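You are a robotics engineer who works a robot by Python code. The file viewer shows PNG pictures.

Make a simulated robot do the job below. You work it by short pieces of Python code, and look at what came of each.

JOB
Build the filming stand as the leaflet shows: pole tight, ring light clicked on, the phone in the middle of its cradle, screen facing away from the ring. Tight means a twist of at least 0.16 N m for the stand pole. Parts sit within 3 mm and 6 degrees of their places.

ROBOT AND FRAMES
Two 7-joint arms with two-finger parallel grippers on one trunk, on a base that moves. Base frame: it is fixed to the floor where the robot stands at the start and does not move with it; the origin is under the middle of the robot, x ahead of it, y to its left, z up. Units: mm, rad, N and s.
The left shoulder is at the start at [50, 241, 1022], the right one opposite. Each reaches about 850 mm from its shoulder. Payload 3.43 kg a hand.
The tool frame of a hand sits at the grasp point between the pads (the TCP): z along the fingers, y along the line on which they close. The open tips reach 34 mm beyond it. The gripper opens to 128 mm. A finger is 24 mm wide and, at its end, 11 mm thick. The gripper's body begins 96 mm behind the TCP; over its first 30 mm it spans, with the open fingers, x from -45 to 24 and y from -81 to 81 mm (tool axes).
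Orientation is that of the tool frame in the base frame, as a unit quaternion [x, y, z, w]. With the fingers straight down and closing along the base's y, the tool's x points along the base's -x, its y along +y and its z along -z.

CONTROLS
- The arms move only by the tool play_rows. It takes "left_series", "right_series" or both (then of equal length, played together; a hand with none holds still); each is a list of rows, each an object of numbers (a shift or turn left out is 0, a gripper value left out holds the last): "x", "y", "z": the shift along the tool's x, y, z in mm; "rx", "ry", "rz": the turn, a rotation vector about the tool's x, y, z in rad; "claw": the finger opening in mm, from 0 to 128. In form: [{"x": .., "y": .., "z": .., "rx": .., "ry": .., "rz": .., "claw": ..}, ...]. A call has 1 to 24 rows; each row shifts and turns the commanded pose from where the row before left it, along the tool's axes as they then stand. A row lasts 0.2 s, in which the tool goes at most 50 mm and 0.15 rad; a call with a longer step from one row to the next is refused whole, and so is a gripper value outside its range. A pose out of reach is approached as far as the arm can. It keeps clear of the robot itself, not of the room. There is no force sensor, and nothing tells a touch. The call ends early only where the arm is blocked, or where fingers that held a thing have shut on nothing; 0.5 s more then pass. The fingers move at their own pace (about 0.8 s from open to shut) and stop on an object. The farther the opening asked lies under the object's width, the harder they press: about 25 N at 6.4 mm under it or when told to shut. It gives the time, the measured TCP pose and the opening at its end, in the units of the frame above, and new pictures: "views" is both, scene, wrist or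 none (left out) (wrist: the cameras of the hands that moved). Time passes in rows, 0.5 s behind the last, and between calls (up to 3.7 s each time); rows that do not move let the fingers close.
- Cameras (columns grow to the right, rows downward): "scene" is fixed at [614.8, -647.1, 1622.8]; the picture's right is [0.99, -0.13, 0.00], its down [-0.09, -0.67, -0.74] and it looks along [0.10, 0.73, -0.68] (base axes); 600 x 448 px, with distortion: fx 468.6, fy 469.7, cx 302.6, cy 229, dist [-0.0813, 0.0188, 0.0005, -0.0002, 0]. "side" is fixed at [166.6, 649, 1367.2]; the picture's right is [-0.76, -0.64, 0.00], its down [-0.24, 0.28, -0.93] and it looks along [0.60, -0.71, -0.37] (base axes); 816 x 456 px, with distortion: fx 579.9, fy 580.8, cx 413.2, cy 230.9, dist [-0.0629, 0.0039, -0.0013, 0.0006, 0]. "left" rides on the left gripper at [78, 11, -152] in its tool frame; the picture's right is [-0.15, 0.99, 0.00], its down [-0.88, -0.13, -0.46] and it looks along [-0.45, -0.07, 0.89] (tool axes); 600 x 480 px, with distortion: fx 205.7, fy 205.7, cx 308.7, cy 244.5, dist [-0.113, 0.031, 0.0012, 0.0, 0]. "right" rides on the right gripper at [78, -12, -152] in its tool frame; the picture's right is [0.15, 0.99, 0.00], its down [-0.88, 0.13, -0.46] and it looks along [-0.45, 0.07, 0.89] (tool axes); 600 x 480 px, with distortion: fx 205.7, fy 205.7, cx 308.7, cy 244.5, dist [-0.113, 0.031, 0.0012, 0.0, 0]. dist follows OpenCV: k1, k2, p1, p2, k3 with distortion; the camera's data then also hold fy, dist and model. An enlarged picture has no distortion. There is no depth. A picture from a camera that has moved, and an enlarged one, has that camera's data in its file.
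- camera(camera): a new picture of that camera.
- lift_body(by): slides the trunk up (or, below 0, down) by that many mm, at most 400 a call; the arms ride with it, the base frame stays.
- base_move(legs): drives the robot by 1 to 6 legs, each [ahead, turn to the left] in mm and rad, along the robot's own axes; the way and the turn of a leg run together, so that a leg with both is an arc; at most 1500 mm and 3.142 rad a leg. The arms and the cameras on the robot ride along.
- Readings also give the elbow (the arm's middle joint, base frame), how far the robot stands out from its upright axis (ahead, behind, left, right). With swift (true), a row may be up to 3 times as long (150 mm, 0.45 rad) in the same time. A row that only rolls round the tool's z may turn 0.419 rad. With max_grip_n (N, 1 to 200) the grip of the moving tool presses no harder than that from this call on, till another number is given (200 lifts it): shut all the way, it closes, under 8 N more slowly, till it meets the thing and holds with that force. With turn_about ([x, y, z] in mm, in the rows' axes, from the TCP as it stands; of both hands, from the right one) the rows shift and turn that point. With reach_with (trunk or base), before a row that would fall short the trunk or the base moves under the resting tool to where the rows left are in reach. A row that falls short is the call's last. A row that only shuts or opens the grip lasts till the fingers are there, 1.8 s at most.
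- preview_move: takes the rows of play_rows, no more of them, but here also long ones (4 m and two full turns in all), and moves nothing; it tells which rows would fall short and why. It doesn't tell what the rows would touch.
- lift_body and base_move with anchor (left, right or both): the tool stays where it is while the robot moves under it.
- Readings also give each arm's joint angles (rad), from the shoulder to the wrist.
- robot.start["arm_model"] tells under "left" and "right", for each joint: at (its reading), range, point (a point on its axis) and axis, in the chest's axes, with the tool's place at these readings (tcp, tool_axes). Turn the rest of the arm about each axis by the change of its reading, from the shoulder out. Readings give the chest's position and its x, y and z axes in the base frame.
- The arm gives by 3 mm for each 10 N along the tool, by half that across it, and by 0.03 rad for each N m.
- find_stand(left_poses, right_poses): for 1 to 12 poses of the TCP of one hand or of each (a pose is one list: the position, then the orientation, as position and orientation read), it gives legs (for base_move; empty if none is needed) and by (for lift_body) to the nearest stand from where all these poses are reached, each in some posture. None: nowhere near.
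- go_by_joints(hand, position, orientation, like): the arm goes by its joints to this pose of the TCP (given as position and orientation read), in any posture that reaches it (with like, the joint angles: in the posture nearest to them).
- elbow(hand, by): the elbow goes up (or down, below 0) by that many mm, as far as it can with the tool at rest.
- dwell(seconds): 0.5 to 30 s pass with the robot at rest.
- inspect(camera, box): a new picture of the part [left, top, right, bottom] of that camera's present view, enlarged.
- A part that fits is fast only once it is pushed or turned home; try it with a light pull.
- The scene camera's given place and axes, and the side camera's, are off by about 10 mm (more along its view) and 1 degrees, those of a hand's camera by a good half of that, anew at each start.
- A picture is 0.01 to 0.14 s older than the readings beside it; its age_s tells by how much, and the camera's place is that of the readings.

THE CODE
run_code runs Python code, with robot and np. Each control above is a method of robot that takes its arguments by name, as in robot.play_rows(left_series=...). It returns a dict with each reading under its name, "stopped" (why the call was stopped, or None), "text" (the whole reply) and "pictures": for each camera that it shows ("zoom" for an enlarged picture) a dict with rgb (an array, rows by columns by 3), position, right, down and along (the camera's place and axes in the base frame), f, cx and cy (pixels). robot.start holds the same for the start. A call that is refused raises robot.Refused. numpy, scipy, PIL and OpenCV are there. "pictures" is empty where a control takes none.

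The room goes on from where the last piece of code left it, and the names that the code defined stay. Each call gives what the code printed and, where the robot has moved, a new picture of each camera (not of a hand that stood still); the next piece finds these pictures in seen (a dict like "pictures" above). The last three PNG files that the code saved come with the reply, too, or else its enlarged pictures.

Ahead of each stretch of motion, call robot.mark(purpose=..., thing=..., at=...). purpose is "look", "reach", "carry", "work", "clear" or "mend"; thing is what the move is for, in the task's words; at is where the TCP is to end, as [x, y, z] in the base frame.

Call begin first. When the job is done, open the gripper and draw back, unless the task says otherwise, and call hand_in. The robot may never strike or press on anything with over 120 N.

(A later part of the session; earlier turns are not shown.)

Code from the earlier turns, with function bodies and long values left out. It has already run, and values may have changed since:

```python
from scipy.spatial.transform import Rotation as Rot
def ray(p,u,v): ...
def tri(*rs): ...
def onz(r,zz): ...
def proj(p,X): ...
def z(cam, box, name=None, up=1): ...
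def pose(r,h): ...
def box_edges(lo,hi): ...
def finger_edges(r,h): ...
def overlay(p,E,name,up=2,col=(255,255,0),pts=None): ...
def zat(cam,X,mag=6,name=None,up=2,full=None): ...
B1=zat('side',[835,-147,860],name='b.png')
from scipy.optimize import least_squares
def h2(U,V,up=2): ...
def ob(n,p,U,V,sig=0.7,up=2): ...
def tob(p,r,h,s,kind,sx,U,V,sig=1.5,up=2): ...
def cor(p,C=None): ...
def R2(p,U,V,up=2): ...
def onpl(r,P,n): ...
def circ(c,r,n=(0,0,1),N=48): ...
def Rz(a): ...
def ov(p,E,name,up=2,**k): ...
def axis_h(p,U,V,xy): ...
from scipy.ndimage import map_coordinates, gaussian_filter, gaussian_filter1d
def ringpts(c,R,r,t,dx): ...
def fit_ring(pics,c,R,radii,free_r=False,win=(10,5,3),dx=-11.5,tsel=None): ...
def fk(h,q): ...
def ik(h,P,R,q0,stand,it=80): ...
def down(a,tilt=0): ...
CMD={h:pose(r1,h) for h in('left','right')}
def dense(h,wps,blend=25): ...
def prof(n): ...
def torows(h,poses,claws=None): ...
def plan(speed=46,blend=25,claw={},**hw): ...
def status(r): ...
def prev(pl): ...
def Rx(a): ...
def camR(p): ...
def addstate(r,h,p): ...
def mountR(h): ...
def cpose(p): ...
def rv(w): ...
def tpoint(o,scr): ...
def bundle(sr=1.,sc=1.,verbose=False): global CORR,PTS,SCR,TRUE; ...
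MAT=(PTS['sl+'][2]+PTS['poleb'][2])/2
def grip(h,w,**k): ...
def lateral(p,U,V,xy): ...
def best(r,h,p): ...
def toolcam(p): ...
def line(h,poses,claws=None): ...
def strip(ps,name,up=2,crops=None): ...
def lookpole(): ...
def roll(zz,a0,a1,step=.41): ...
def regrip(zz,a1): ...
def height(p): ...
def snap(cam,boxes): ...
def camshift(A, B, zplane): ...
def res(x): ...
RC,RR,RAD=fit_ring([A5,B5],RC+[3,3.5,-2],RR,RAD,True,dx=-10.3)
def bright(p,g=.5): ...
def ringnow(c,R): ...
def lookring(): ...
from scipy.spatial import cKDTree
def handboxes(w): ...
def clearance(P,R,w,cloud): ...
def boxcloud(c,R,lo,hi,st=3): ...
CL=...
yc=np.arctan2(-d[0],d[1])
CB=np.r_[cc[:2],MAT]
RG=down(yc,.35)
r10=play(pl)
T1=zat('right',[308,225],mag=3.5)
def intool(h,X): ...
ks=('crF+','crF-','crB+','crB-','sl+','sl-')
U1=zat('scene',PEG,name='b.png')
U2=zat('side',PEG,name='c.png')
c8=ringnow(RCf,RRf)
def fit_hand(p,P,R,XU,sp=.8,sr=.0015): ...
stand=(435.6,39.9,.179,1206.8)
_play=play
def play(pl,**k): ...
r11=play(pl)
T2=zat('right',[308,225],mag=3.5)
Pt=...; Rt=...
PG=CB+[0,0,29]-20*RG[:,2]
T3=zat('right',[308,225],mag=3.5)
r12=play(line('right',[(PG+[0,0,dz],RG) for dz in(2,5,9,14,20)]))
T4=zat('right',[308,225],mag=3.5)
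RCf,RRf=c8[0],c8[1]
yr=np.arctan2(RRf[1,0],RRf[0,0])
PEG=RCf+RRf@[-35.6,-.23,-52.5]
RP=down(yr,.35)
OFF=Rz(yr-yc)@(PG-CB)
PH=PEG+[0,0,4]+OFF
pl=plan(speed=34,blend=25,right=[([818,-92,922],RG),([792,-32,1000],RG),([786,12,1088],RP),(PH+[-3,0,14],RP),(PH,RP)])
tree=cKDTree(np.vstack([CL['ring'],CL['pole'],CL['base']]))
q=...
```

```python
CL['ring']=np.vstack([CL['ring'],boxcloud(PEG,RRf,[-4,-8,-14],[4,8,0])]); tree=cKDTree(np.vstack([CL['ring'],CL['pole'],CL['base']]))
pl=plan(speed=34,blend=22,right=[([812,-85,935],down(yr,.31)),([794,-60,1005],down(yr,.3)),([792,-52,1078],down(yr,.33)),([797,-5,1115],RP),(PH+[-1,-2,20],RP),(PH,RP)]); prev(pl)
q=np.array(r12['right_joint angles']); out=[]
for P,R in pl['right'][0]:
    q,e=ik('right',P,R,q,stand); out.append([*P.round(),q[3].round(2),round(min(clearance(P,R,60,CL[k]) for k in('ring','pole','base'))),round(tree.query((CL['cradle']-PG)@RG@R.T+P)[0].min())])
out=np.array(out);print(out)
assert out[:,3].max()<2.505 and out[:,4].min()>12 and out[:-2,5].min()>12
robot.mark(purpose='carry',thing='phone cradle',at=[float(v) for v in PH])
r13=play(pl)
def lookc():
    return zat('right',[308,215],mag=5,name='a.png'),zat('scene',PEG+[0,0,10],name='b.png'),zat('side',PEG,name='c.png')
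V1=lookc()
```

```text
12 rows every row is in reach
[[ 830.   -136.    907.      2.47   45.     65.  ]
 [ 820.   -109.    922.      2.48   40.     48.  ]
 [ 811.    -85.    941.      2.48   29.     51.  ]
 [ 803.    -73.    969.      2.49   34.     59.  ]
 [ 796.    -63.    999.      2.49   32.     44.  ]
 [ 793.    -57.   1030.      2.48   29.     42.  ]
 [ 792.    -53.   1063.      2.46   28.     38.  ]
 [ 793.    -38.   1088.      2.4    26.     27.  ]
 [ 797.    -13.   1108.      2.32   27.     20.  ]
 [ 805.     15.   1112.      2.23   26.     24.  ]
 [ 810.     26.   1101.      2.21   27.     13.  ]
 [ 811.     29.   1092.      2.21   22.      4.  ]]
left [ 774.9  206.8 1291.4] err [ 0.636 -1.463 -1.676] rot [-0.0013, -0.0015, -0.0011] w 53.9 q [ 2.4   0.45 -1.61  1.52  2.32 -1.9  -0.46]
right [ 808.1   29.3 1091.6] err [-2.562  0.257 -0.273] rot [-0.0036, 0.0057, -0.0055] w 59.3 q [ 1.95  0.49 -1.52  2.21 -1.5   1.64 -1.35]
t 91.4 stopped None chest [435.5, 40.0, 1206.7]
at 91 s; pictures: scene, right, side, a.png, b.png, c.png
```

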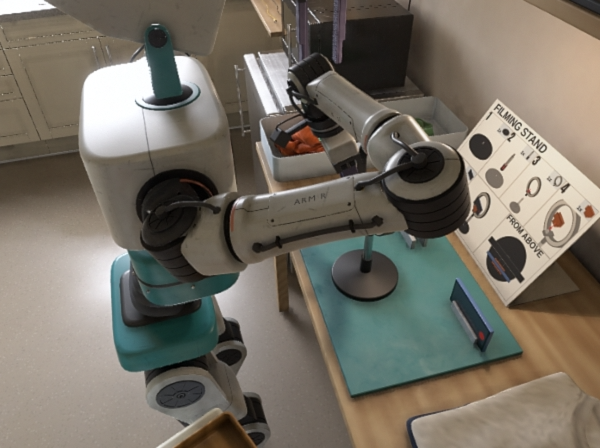

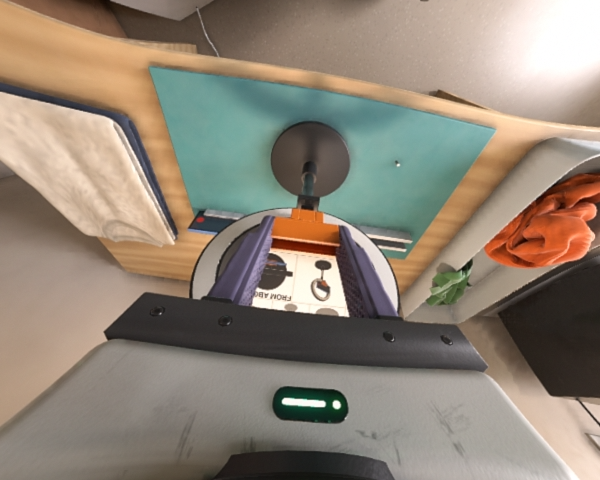

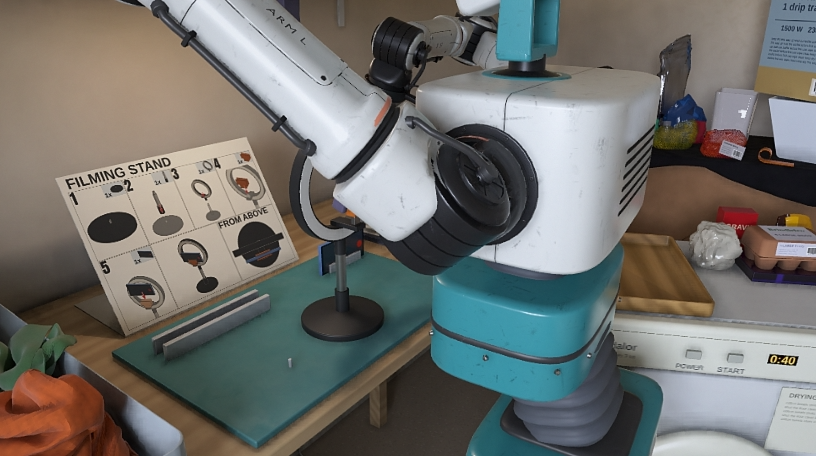

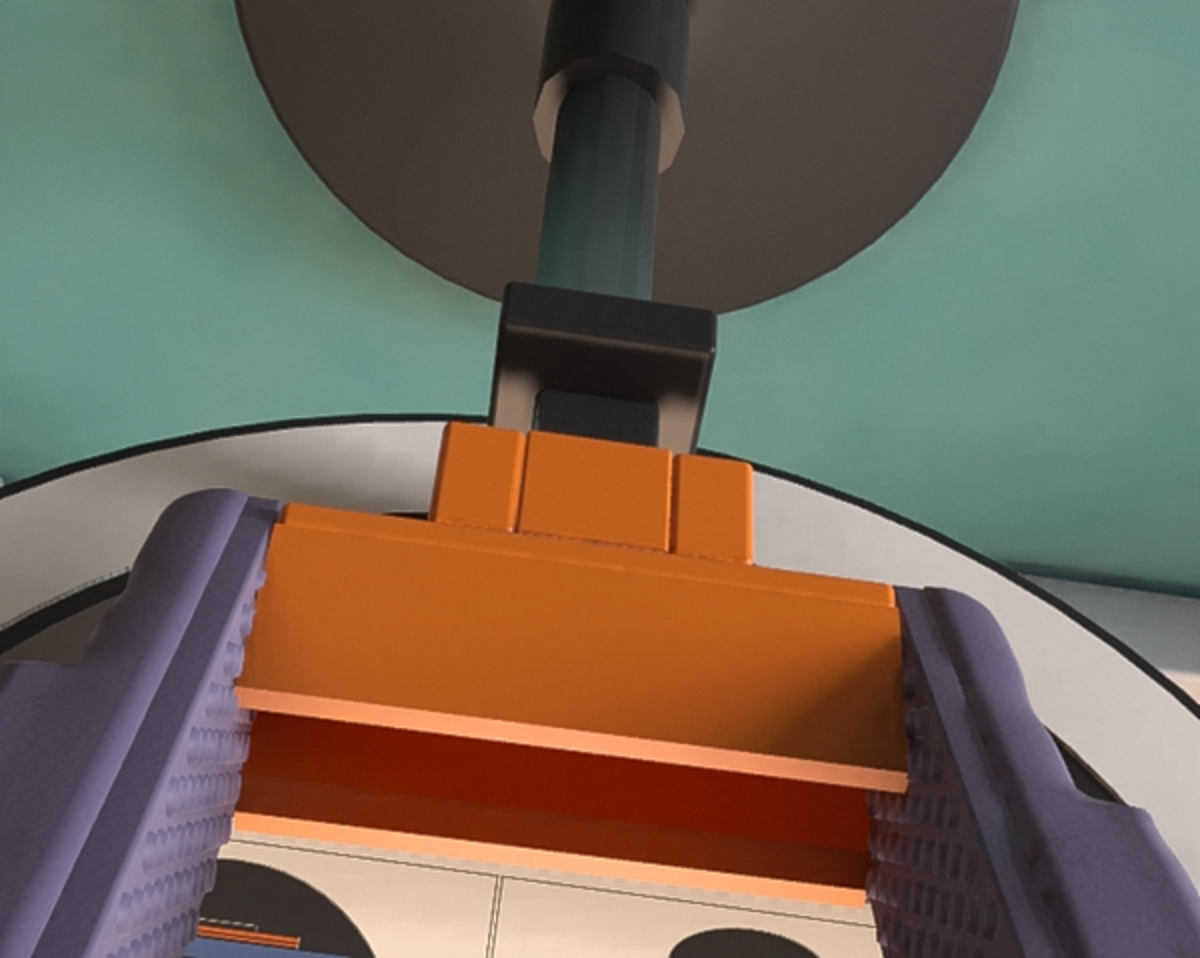

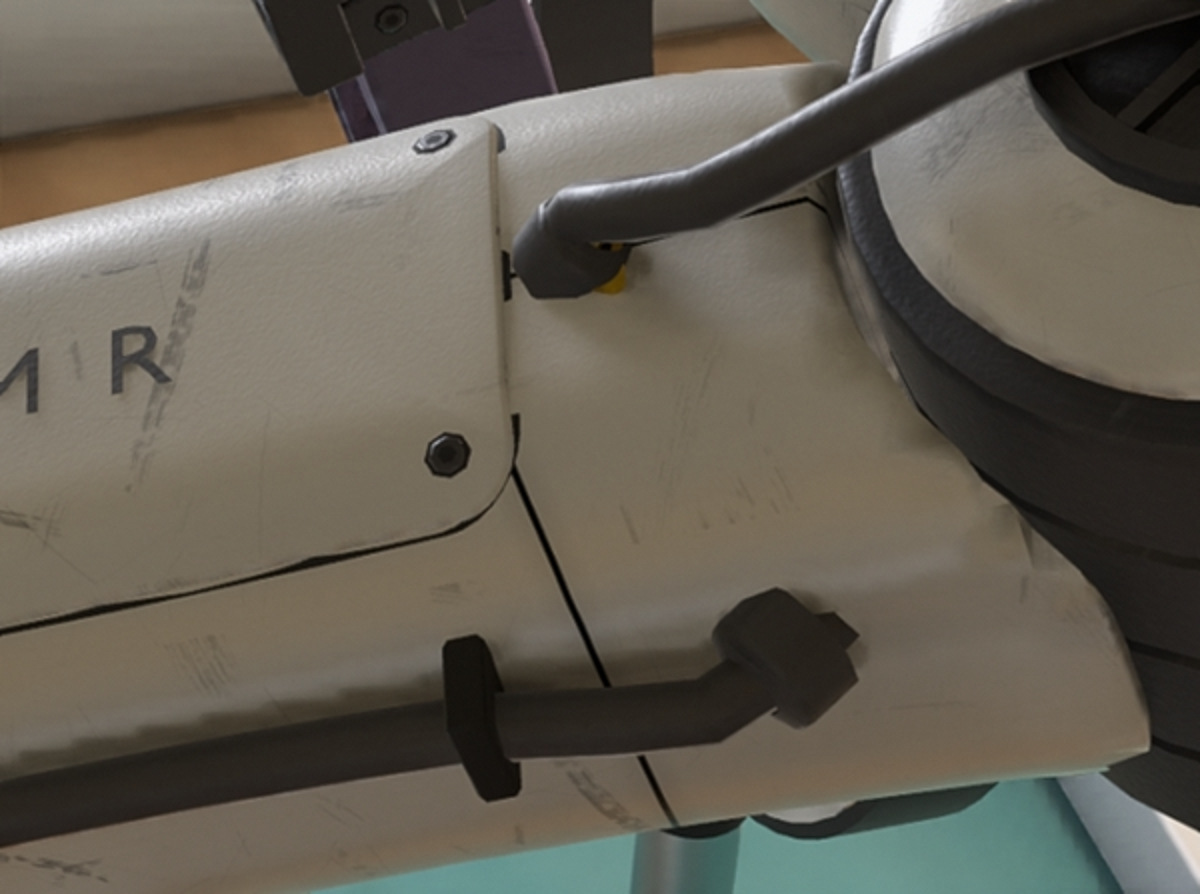

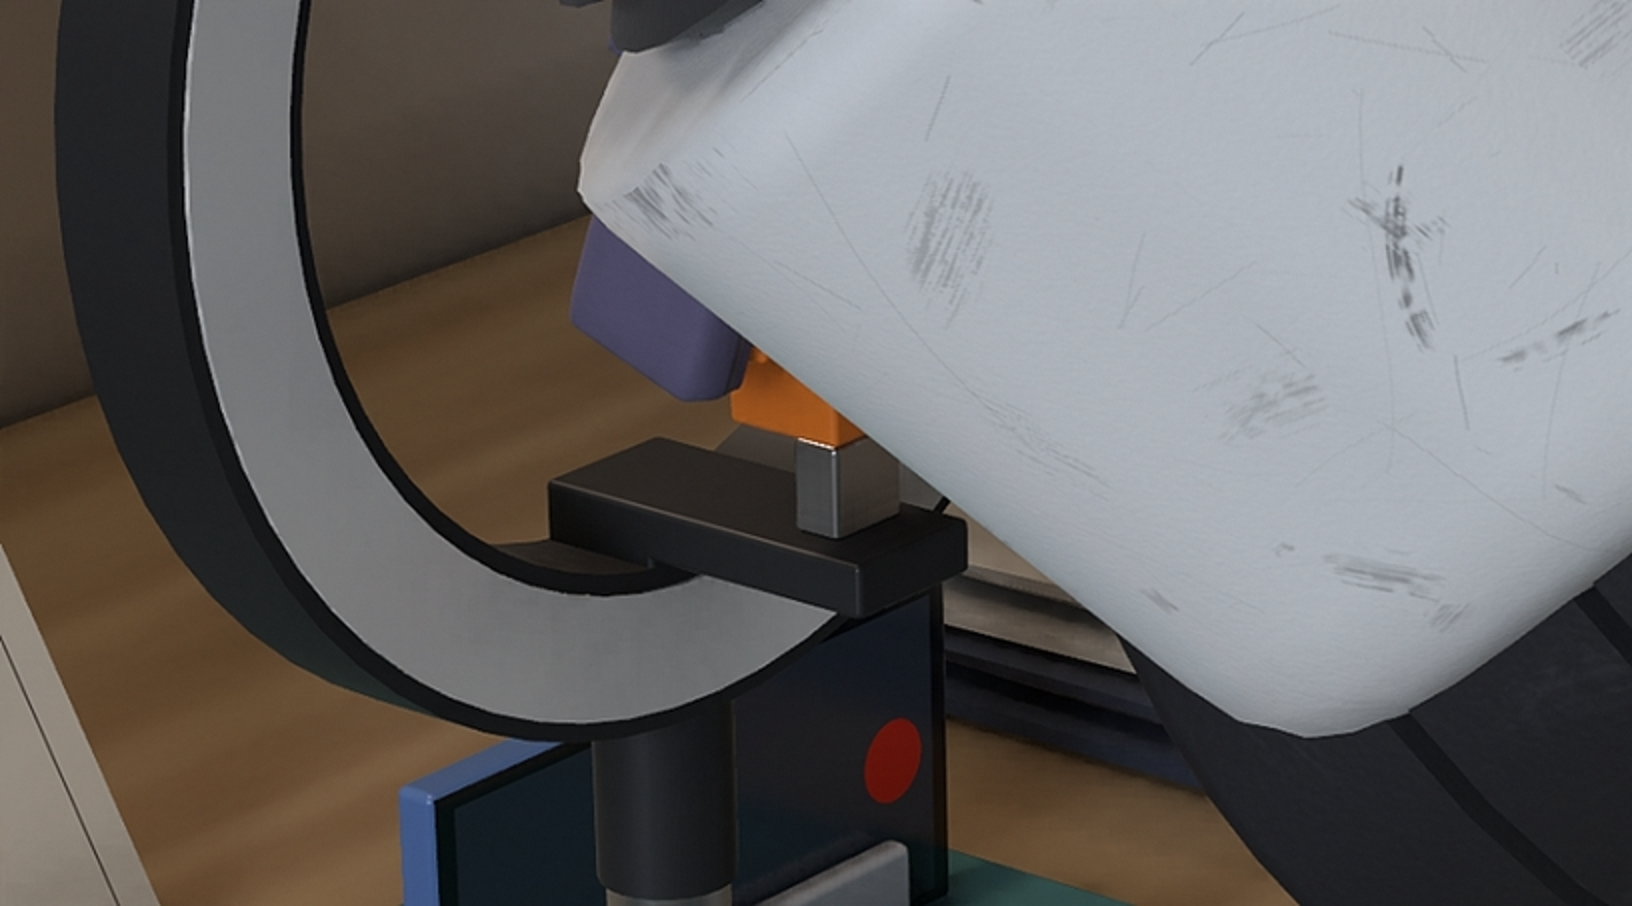

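```python
CM={k:Rz(yc).T@(PTS[k]-CB) for k in ks}
for k,uv in(('sF+',(803,628)),('sB+',(713,598)),('sF-',(908,557))): CM[k]=Rz(yc).T@(onz(R2(B1,*uv),MAT)-CB)
print(CM)
RM={k:RR.T@(PTS[k]-RC) for k in('peg','brF+','brF-','brB+','brB-')}
W={k:RCf+RRf@v for k,v in RM.items()}
print('side pred',{k:(proj(cor(V1[2]),v)[0]*2+.5).round() for k,v in W.items()})
Pt,Rt=fit_hand(V1[0],*best(r13,'right',V1[0]),[(W['brF+'],(715,349)),(W['brF-'],(501,321)),(np.r_[853.1,33.3,894],(609,121))])
def worldcam(p,P,R):
    q=cor(toolcam(p)); q=dict(q); q['position']=P+R@q['position']
    for k in('right','down','along'): q[k]=R@q[k]
    return q
def fit_obj(P,R,obs,sr=.01):
    def res(x): return np.concatenate([(proj(q,P+x[:3]+rv(x[3:])@R@X)[0]-h2(*uv))/.7 for q,X,uv in obs]+[x[3:]/sr])
    s=least_squares(res,np.zeros(6),x_scale=[1,1,1,.002,.002,.002]); print('obj',s.x[:3],s.x[3:].round(4).tolist(),'res',s.fun[:-3].round(1)); return P+s.x[:3],rv(s.x[3:])@R
qh=worldcam(V1[0],Pt,Rt); qs=cor(V1[2])
Pc,Rc=fit_obj(PEG,Rz(yr),[(qh,CM['sl-'],(528,431)),(qh,CM['sl+'],(675,451)),(qh,CM['crF-'],(235,686)),(qh,CM['crF+'],(909,773)),(qh,CM['crB+'],(863,905)),(qh,CM['crB-'],(232,829)),(qs,CM['sF+'],(838,448)),(qs,CM['sB+'],(731,420))])
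print(Pt-CMD['right'][0])
```

```text
{'crF+': array([-9.545, 30.112, 41.563]), 'crF-': array([ -9.529, -30.037,  41.47 ]), 'crB+': array([ 9.545, 30.   , 41.588]), 'crB-': array([  9.529, -30.075,  41.573]), 'sl+': array([-9.568,  8.081,  0.18 ]), 'sl-': array([-9.502, -7.334,  0.281]), 'sF+': array([-9.63 , 16.311,  0.   ]), 'sB+': array([ 8.932, 16.283,  0.   ]), 'sF-': array([ -9.062, -15.867,   0.   ])}
side pred {'peg': array([845., 431.]), 'brF+': array([858., 568.]), 'brF-': array([968., 518.]), 'brB+': array([547., 483.]), 'brB-': array([659., 436.])}
fit [0.751 0.049 0.367] [0.0005, -0.0016, -0.0003] res [ 0.2  0.9 -0.2 -1.4 -0.1  1. ]
obj [-2.146 -0.631  4.5  ] [-0.0041, 0.0025, -0.0012] res [-1.3 -0.3  1.2 -0.7 -2.8 -0.4  2.7 -0.5 -0.2  1.8 -0.7  1.1 -1.8  1.1  0.5  1.7]
[-0.761  0.002 -0.426]
at 91 s; pictures: none, as the robot has not moved
```

```python
Mr=Rz(yr); exr,eyr=Mr[:,0],Mr[:,1]
f=lambda X:(Mr.T@(X-PEG)).round(2)
def RW(q,U,V): return ray(q,*h2(U,V))
print('peg foot',[f(onz(RW(qh,*uv),PEG[2]-14)) for uv in((537,390),(659,403))],'bracket',[f(onz(RW(qh,*uv),PEG[2]-14)) for uv in((501,321),(715,349))])
for dz in(3.6,4.5): print('slits',dz,[f(onz(RW(qh,*uv),PEG[2]+dz+.2)) for uv in((528,431),(675,451),(444,420),(754,462))])
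print('side sF+',[f(onpl(RW(qs,*uv),PEG+16*eyr,eyr)) for uv in((838,448),(731,420))],'ref at pick',[Rz(yc).T@(onpl(R2(B1,*uv),CB+16*Rz(yc)[:,1],Rz(yc)[:,1])-CB) for uv in((805,628),(713,598))])
print('side peg',[f(onpl(RW(qs,*uv),PEG+7.5*eyr,eyr)) for uv in((837,449),(795,437))],f(onpl(RW(qs,900,516),PEG-7.5*eyr,eyr)))
V4=zat('left',PEG+[0,0,15],mag=6,name='a.png')
strip([V1[2],B1],'b.png',up=6,crops=[(345,160,475,285),(335,235,465,330)])
```

```text
peg foot [array([ -3.17,  -7.08, -14.  ]), array([ -3.7 ,   6.52, -14.  ])] bracket [array([-11.47, -11.88, -14.  ]), array([-11.74,  11.43, -14.  ])]
slits 3.6 [array([-10.91,  -7.54,   3.8 ]), array([-10.94,   7.62,   3.8 ]), array([-10.84, -16.14,   3.8 ]), array([-10.92,  15.84,   3.8 ])]
slits 4.5 [array([-11.59,  -7.54,   4.7 ]), array([-11.62,   7.54,   4.7 ]), array([-11.52, -16.1 ,   4.7 ]), array([-11.6 ,  15.71,   4.7 ])]
side sF+ [array([-12.34,  16.  ,   4.84]), array([ 6.76, 16.  ,  4.79])] ref at pick [array([-9.823, 16.   , -0.071]), array([ 9.134, 16.   , -0.178])]
side peg [array([-4.86,  7.5 ,  0.59]), array([2.68, 7.5 , 0.73])] [ -3.2   -7.5  -14.11]
at 91 s; pictures: a.png, b.png
```

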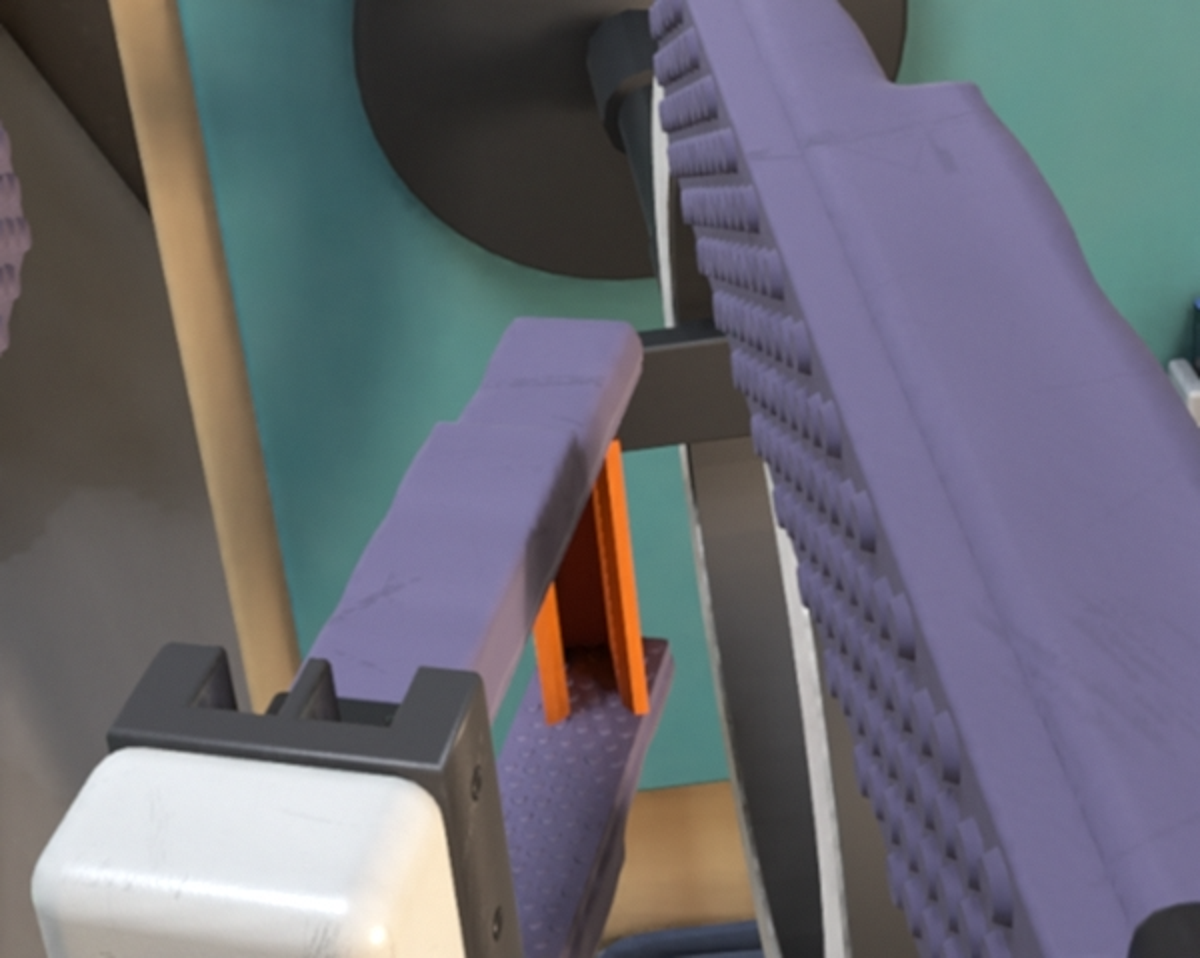

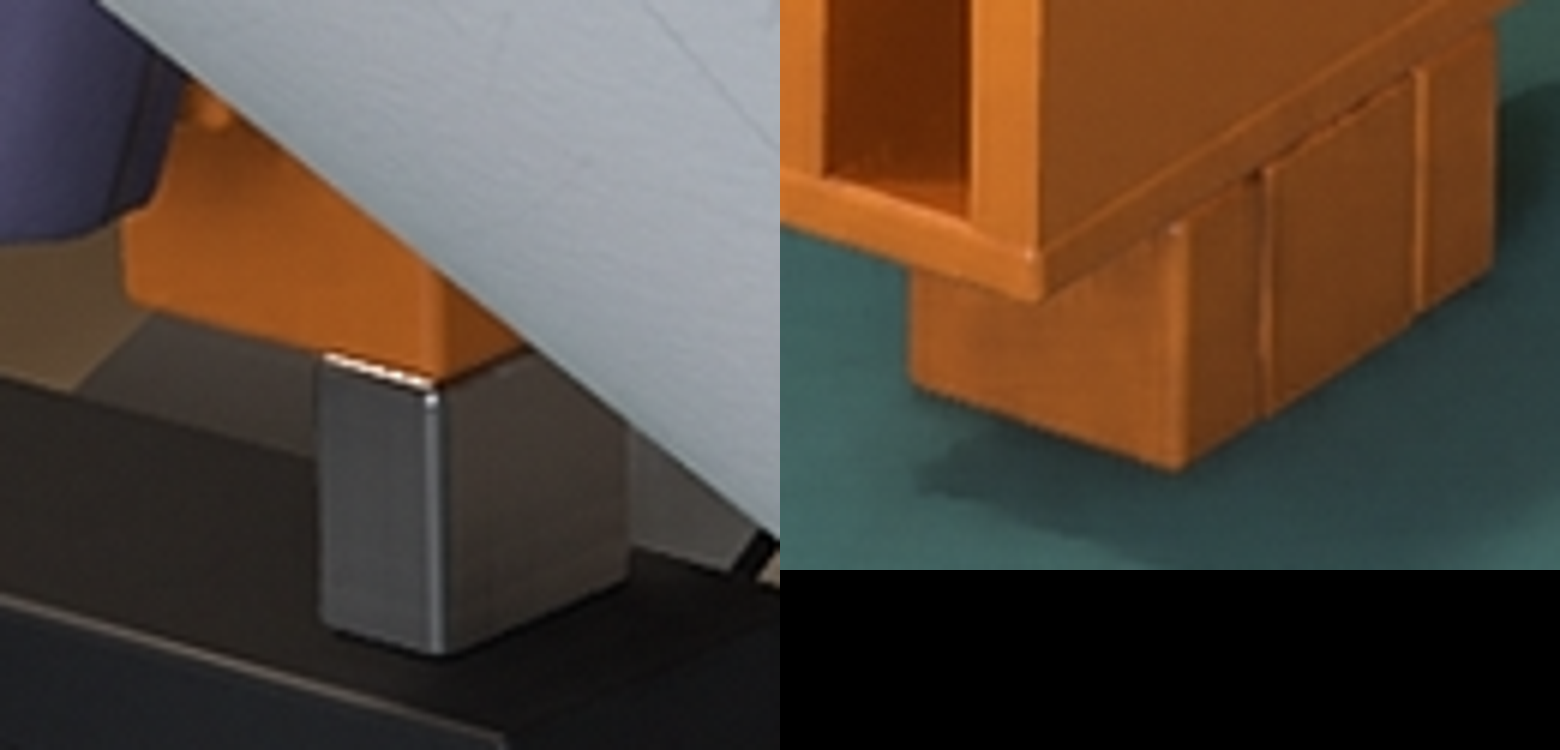

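```python
dR=rv([.003,-.003,.002]); RP2=dR@RP; PH2=PH-OFF+dR@OFF+2.0*exr-.15*eyr
robot.mark(purpose='carry',thing='phone cradle',at=[float(v) for v in PH2-[0,0,8]])
r=play(line('right',[(PH2-[0,0,dz],RP2) for dz in(1,2.5,4,6,8)]))
def lookc():
    a,b=zat('right',[308,215],mag=5,name='a.png'),zat('side',PEG); strip([b],'b.png',up=4,crops=[(300,130,520,330)]); return a,b
V2=lookc()
```

```text
left [ 774.5  206.7 1291.5] err [ 0.236 -1.563 -1.576] rot [-0.0013, -0.0015, -0.0011] w 53.9 q [ 2.4   0.45 -1.61  1.52  2.32 -1.9  -0.46]
right [ 812.1   28.  1085. ] err [-0.425 -0.945  1.15 ] rot [-0.0001, 0.0051, -0.0084] w 59.3 q [ 1.93  0.5  -1.53  2.22 -1.53  1.62 -1.35]
t 92.9 stopped None chest [435.1, 39.9, 1206.7]
at 93 s; pictures: scene, right, side, a.png, b.png
```

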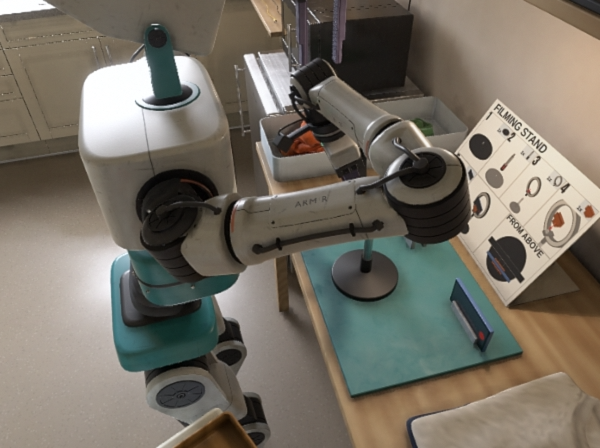

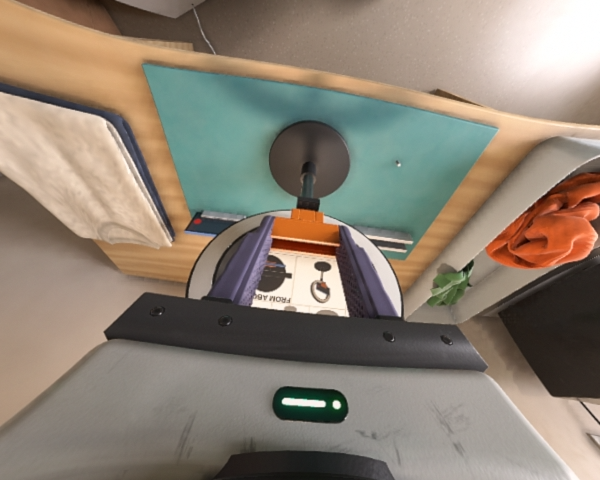

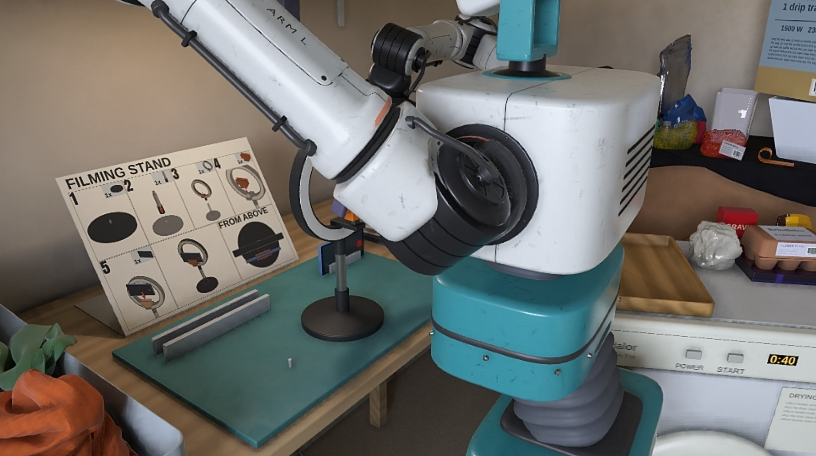

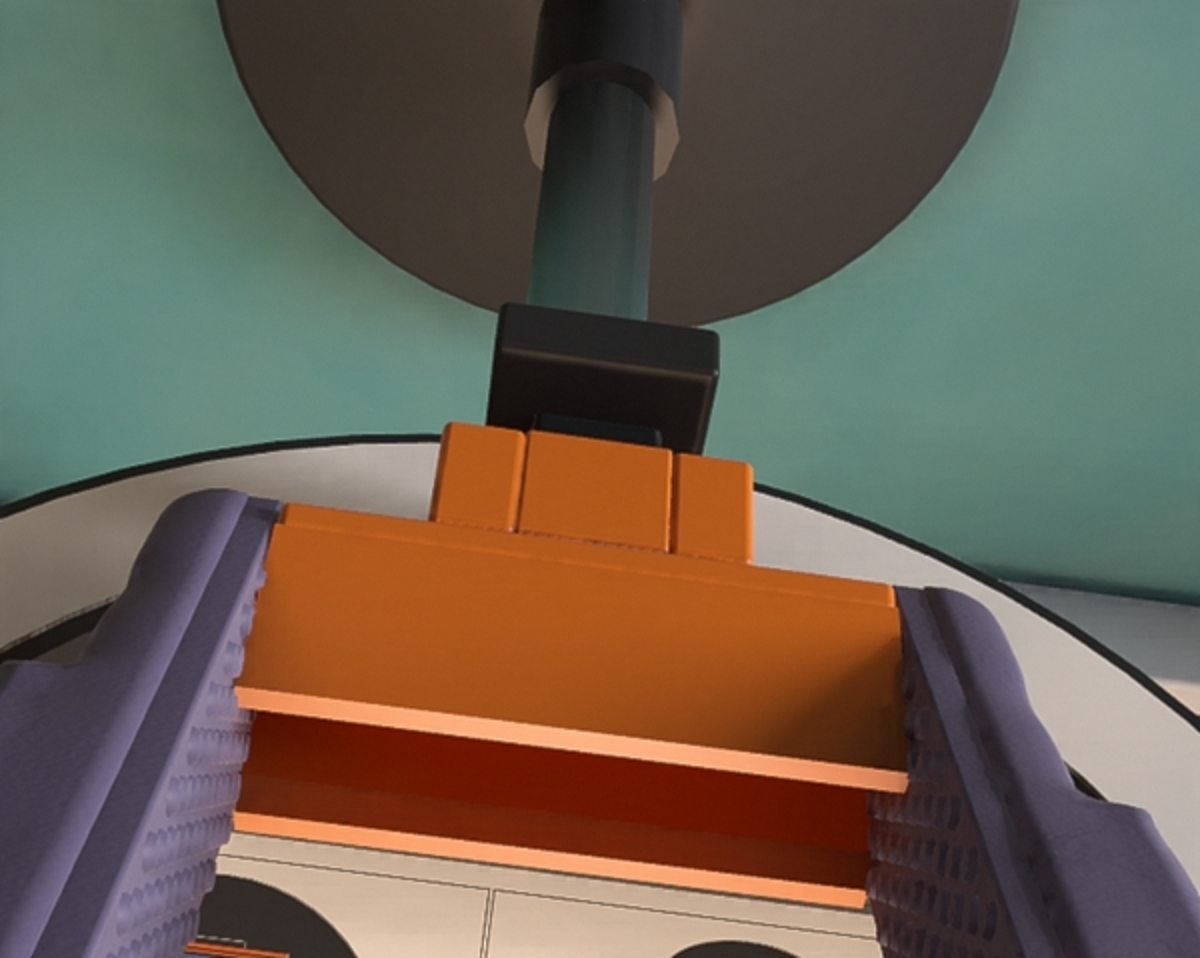

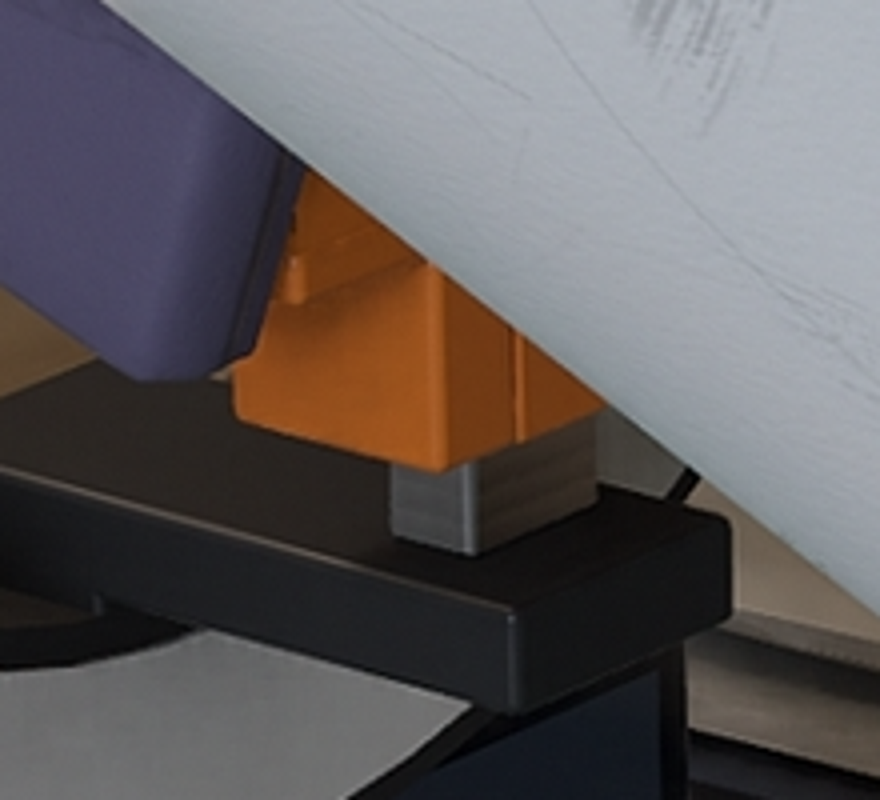

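```python
robot.mark(purpose='work',thing='phone cradle',at=[float(v) for v in PH2-[0,0,18.5]])
r=play(line('right',[(PH2-[0,0,dz],RP2) for dz in(10.5,13,15.5,18,20,22)]))
V3=lookc()
```

```text
left [ 774.7  207.5 1292.2] err [ 0.436 -0.763 -0.876] rot [-0.0013, -0.0015, -0.0011] w 53.9 q [ 2.4   0.45 -1.61  1.52  2.32 -1.9  -0.46]
right [ 810.5   28.5 1074.5] err [-2.025 -0.445  4.65 ] rot [0.0001, 0.0008, -0.0083] w 59.3 q [ 1.91  0.5  -1.55  2.23 -1.56  1.61 -1.33]
t 94.2 stopped None chest [435.5, 37.9, 1206.6]
at 94 s; pictures: scene, right, side, a.png, b.png
```

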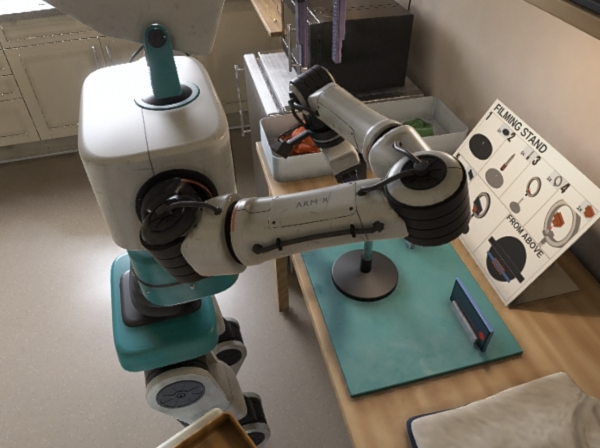

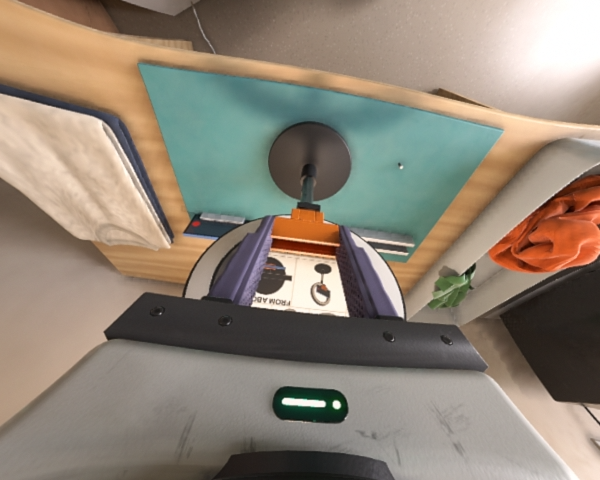

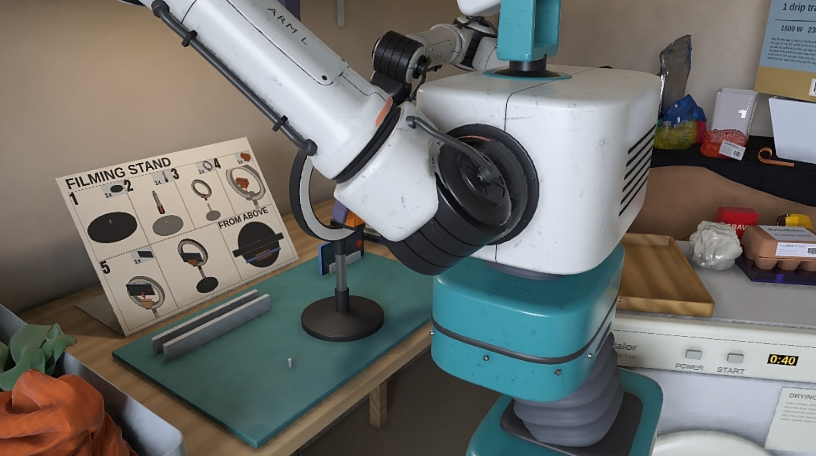

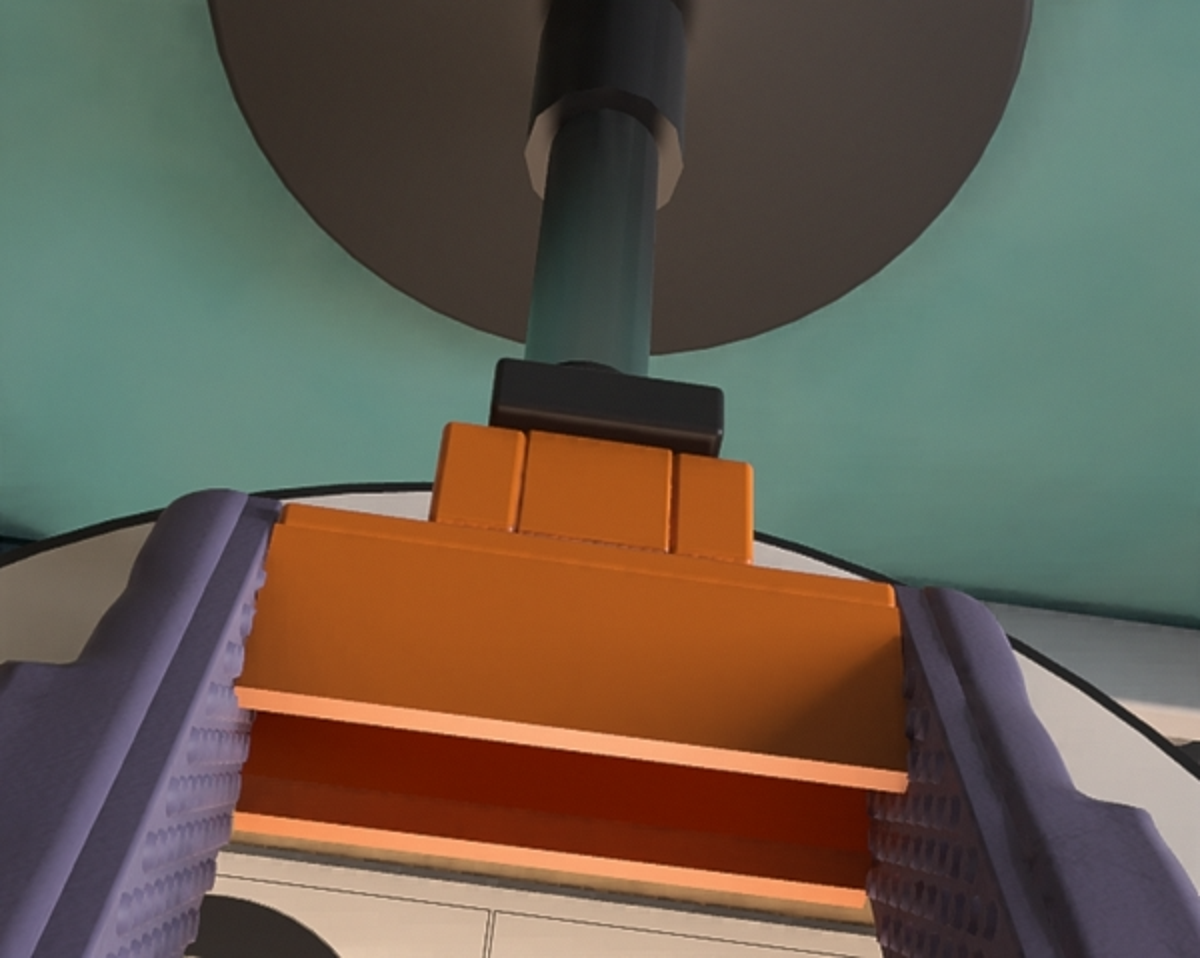

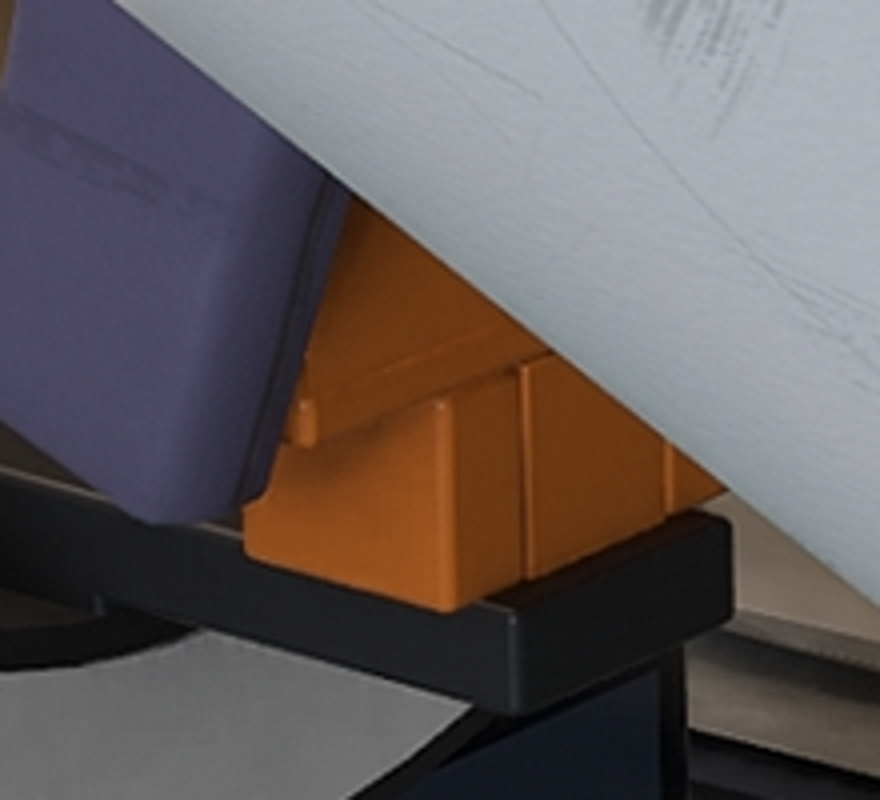

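```python
def cradle_z(p):
    im=p['rgb'].astype(float); o=im[...,0]-im[...,2]; g=o[200:300,384:392].mean(1); d=-gaussian_filter1d(g,1.,order=1);k=d.argmax(); v=200+k+0.5*(d[k-1]-d[k+1])/(d[k-1]-2*d[k]+d[k+1])
    return round(float(v),2),f(onpl(ray(cor(p),387.5,v),PEG+16*eyr,eyr))
print([cradle_z(p) for p in(V1[2],V2[1],V3[1])])
robot.mark(purpose='work',thing='phone cradle',at=[float(v) for v in PH2-[0,0,19]])
r=play(line('right',[(PH2-[0,0,dz],RP2) for dz in(23.5,25)]))
V5=lookc(); print(cradle_z(V5[1]))
```

```text
[(215.52, array([-1.24, 16.  ,  4.83])), (242.14, array([-0.94, 16.  , -2.98])), (276.08, array([ -0.57,  16.  , -13.01]))]
left [ 774.3  207.5 1292.2] err [ 0.036 -0.763 -0.876] rot [-0.0013, -0.0015, -0.0011] w 53.9 q [ 2.4   0.45 -1.61  1.52  2.32 -1.9  -0.46]
right [ 810.1   28.6 1074.4] err [-2.425 -0.345  7.55 ] rot [0.0038, -0.001, -0.0057] w 59.3 q [ 1.91  0.5  -1.55  2.23 -1.57  1.61 -1.33]
t 94.8 stopped None chest [435.1, 37.8, 1206.6]
(276.5, array([ -0.56,  16.  , -13.14]))
at 95 s; pictures: scene, side, a.png, b.png
```

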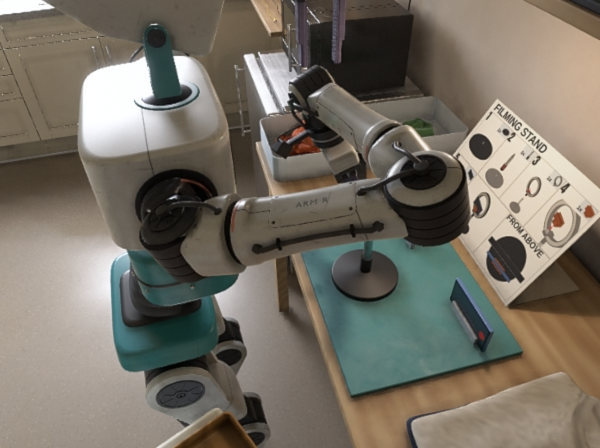

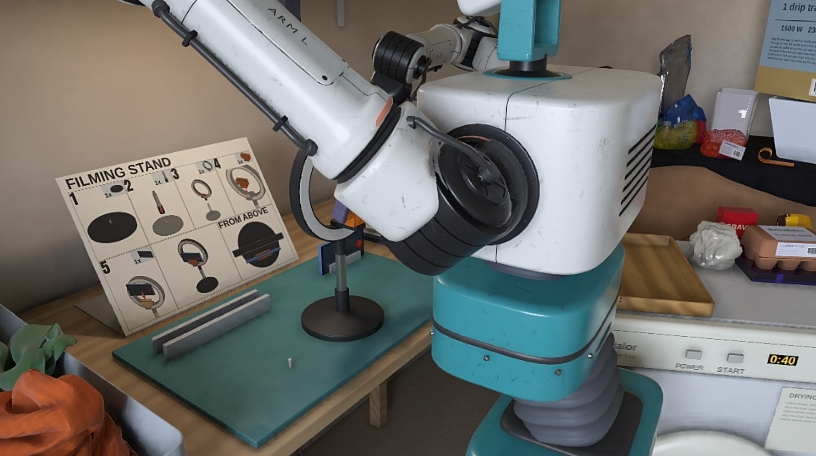

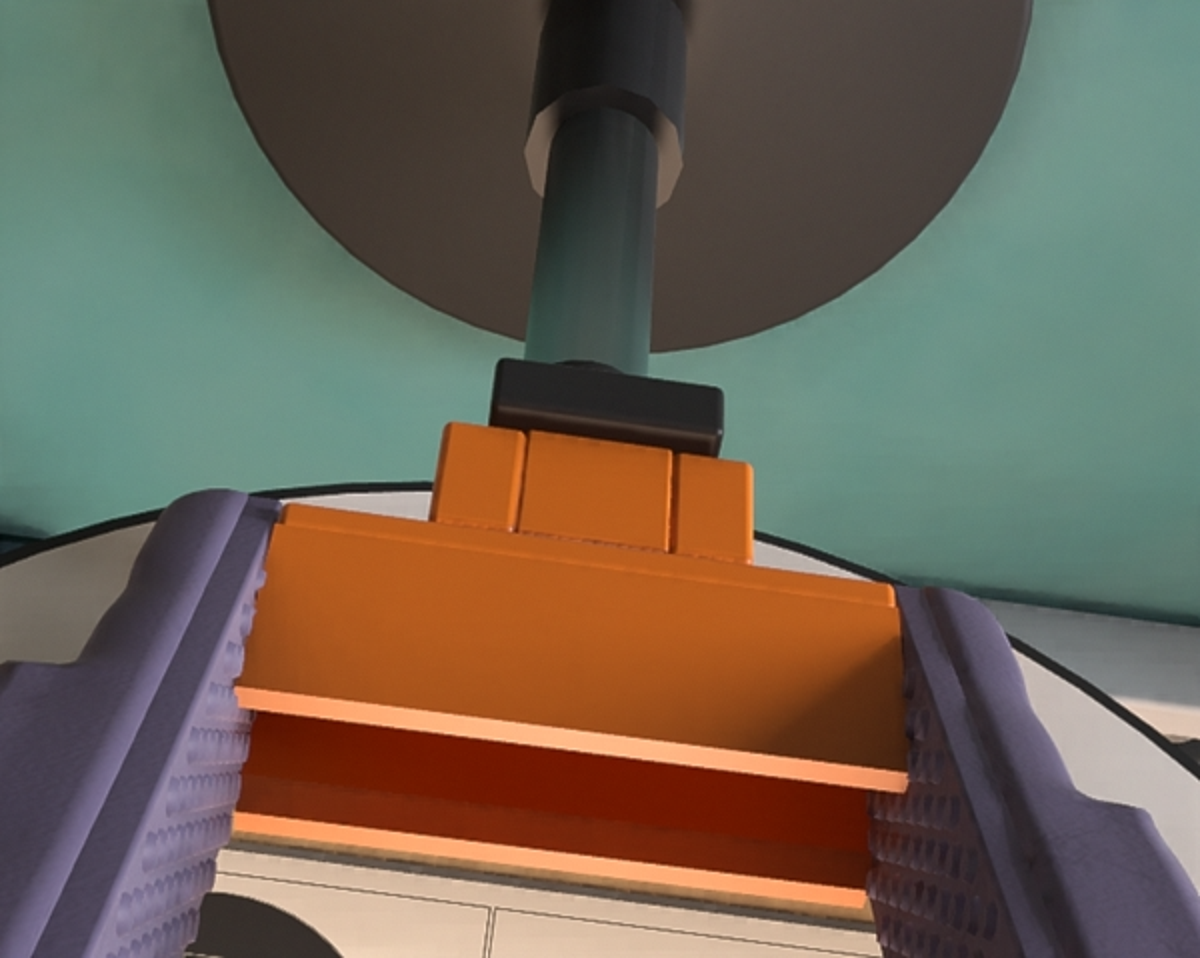

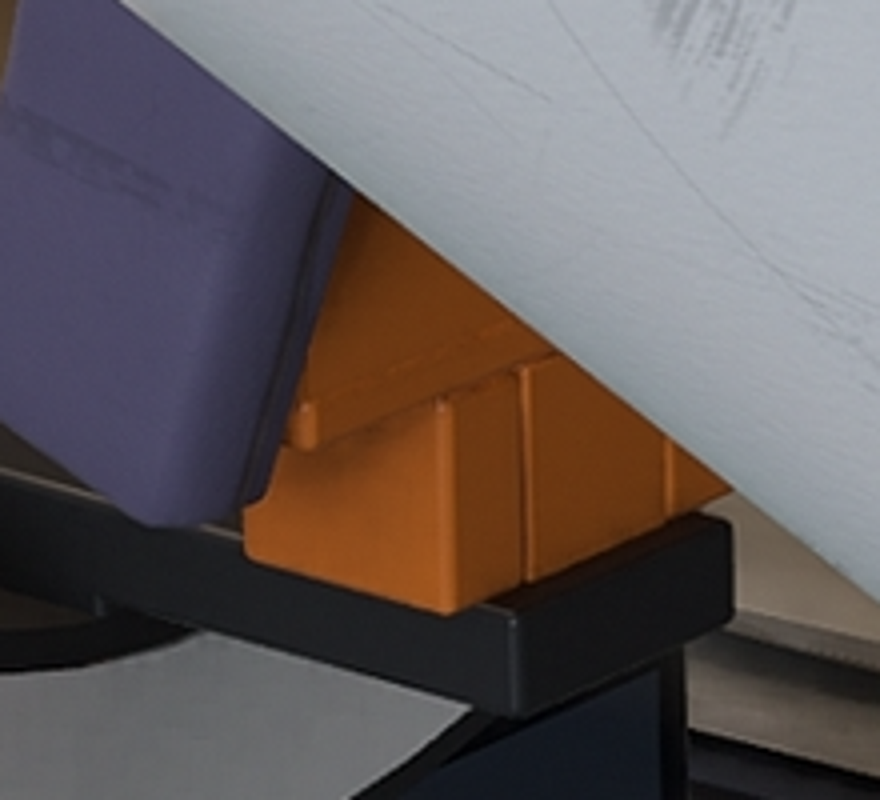

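```python
robot.mark(purpose='work',thing='phone cradle',at=[float(v) for v in PH2-[0,0,16.6]])
r=play(line('right',[(PH2-[0,0,dz],RP2) for dz in(21.5,18.3,16.5)]))
V6=lookc(); print(cradle_z(V6[1]))
strip([bright(V5[1],.6),bright(V6[1],.6)],'b.png',up=5,crops=[(340,210,500,320)]*2)
strip([bright(V5[0],.6),bright(V6[0],.6)],'a.png',up=4,crops=[(200,160,400,300)]*2)
```

```text
left [ 775.1  206.9 1294.3] err [ 0.836 -1.363  1.224] rot [-0.0013, -0.0015, -0.0011] w 53.9 q [ 2.4   0.45 -1.61  1.52  2.32 -1.91 -0.46]
right [ 811.5   27.8 1075.9] err [-1.025 -1.145  0.55 ] rot [-0.0001, 0.0051, -0.0084] w 59.3 q [ 1.93  0.5  -1.56  2.23 -1.55  1.6  -1.34]
t 95.8 stopped None chest [437.0, 38.3, 1205.3]
(270.29, array([ -0.63,  16.  , -11.29]))
at 96 s; pictures: scene, side, b.png, a.png
```

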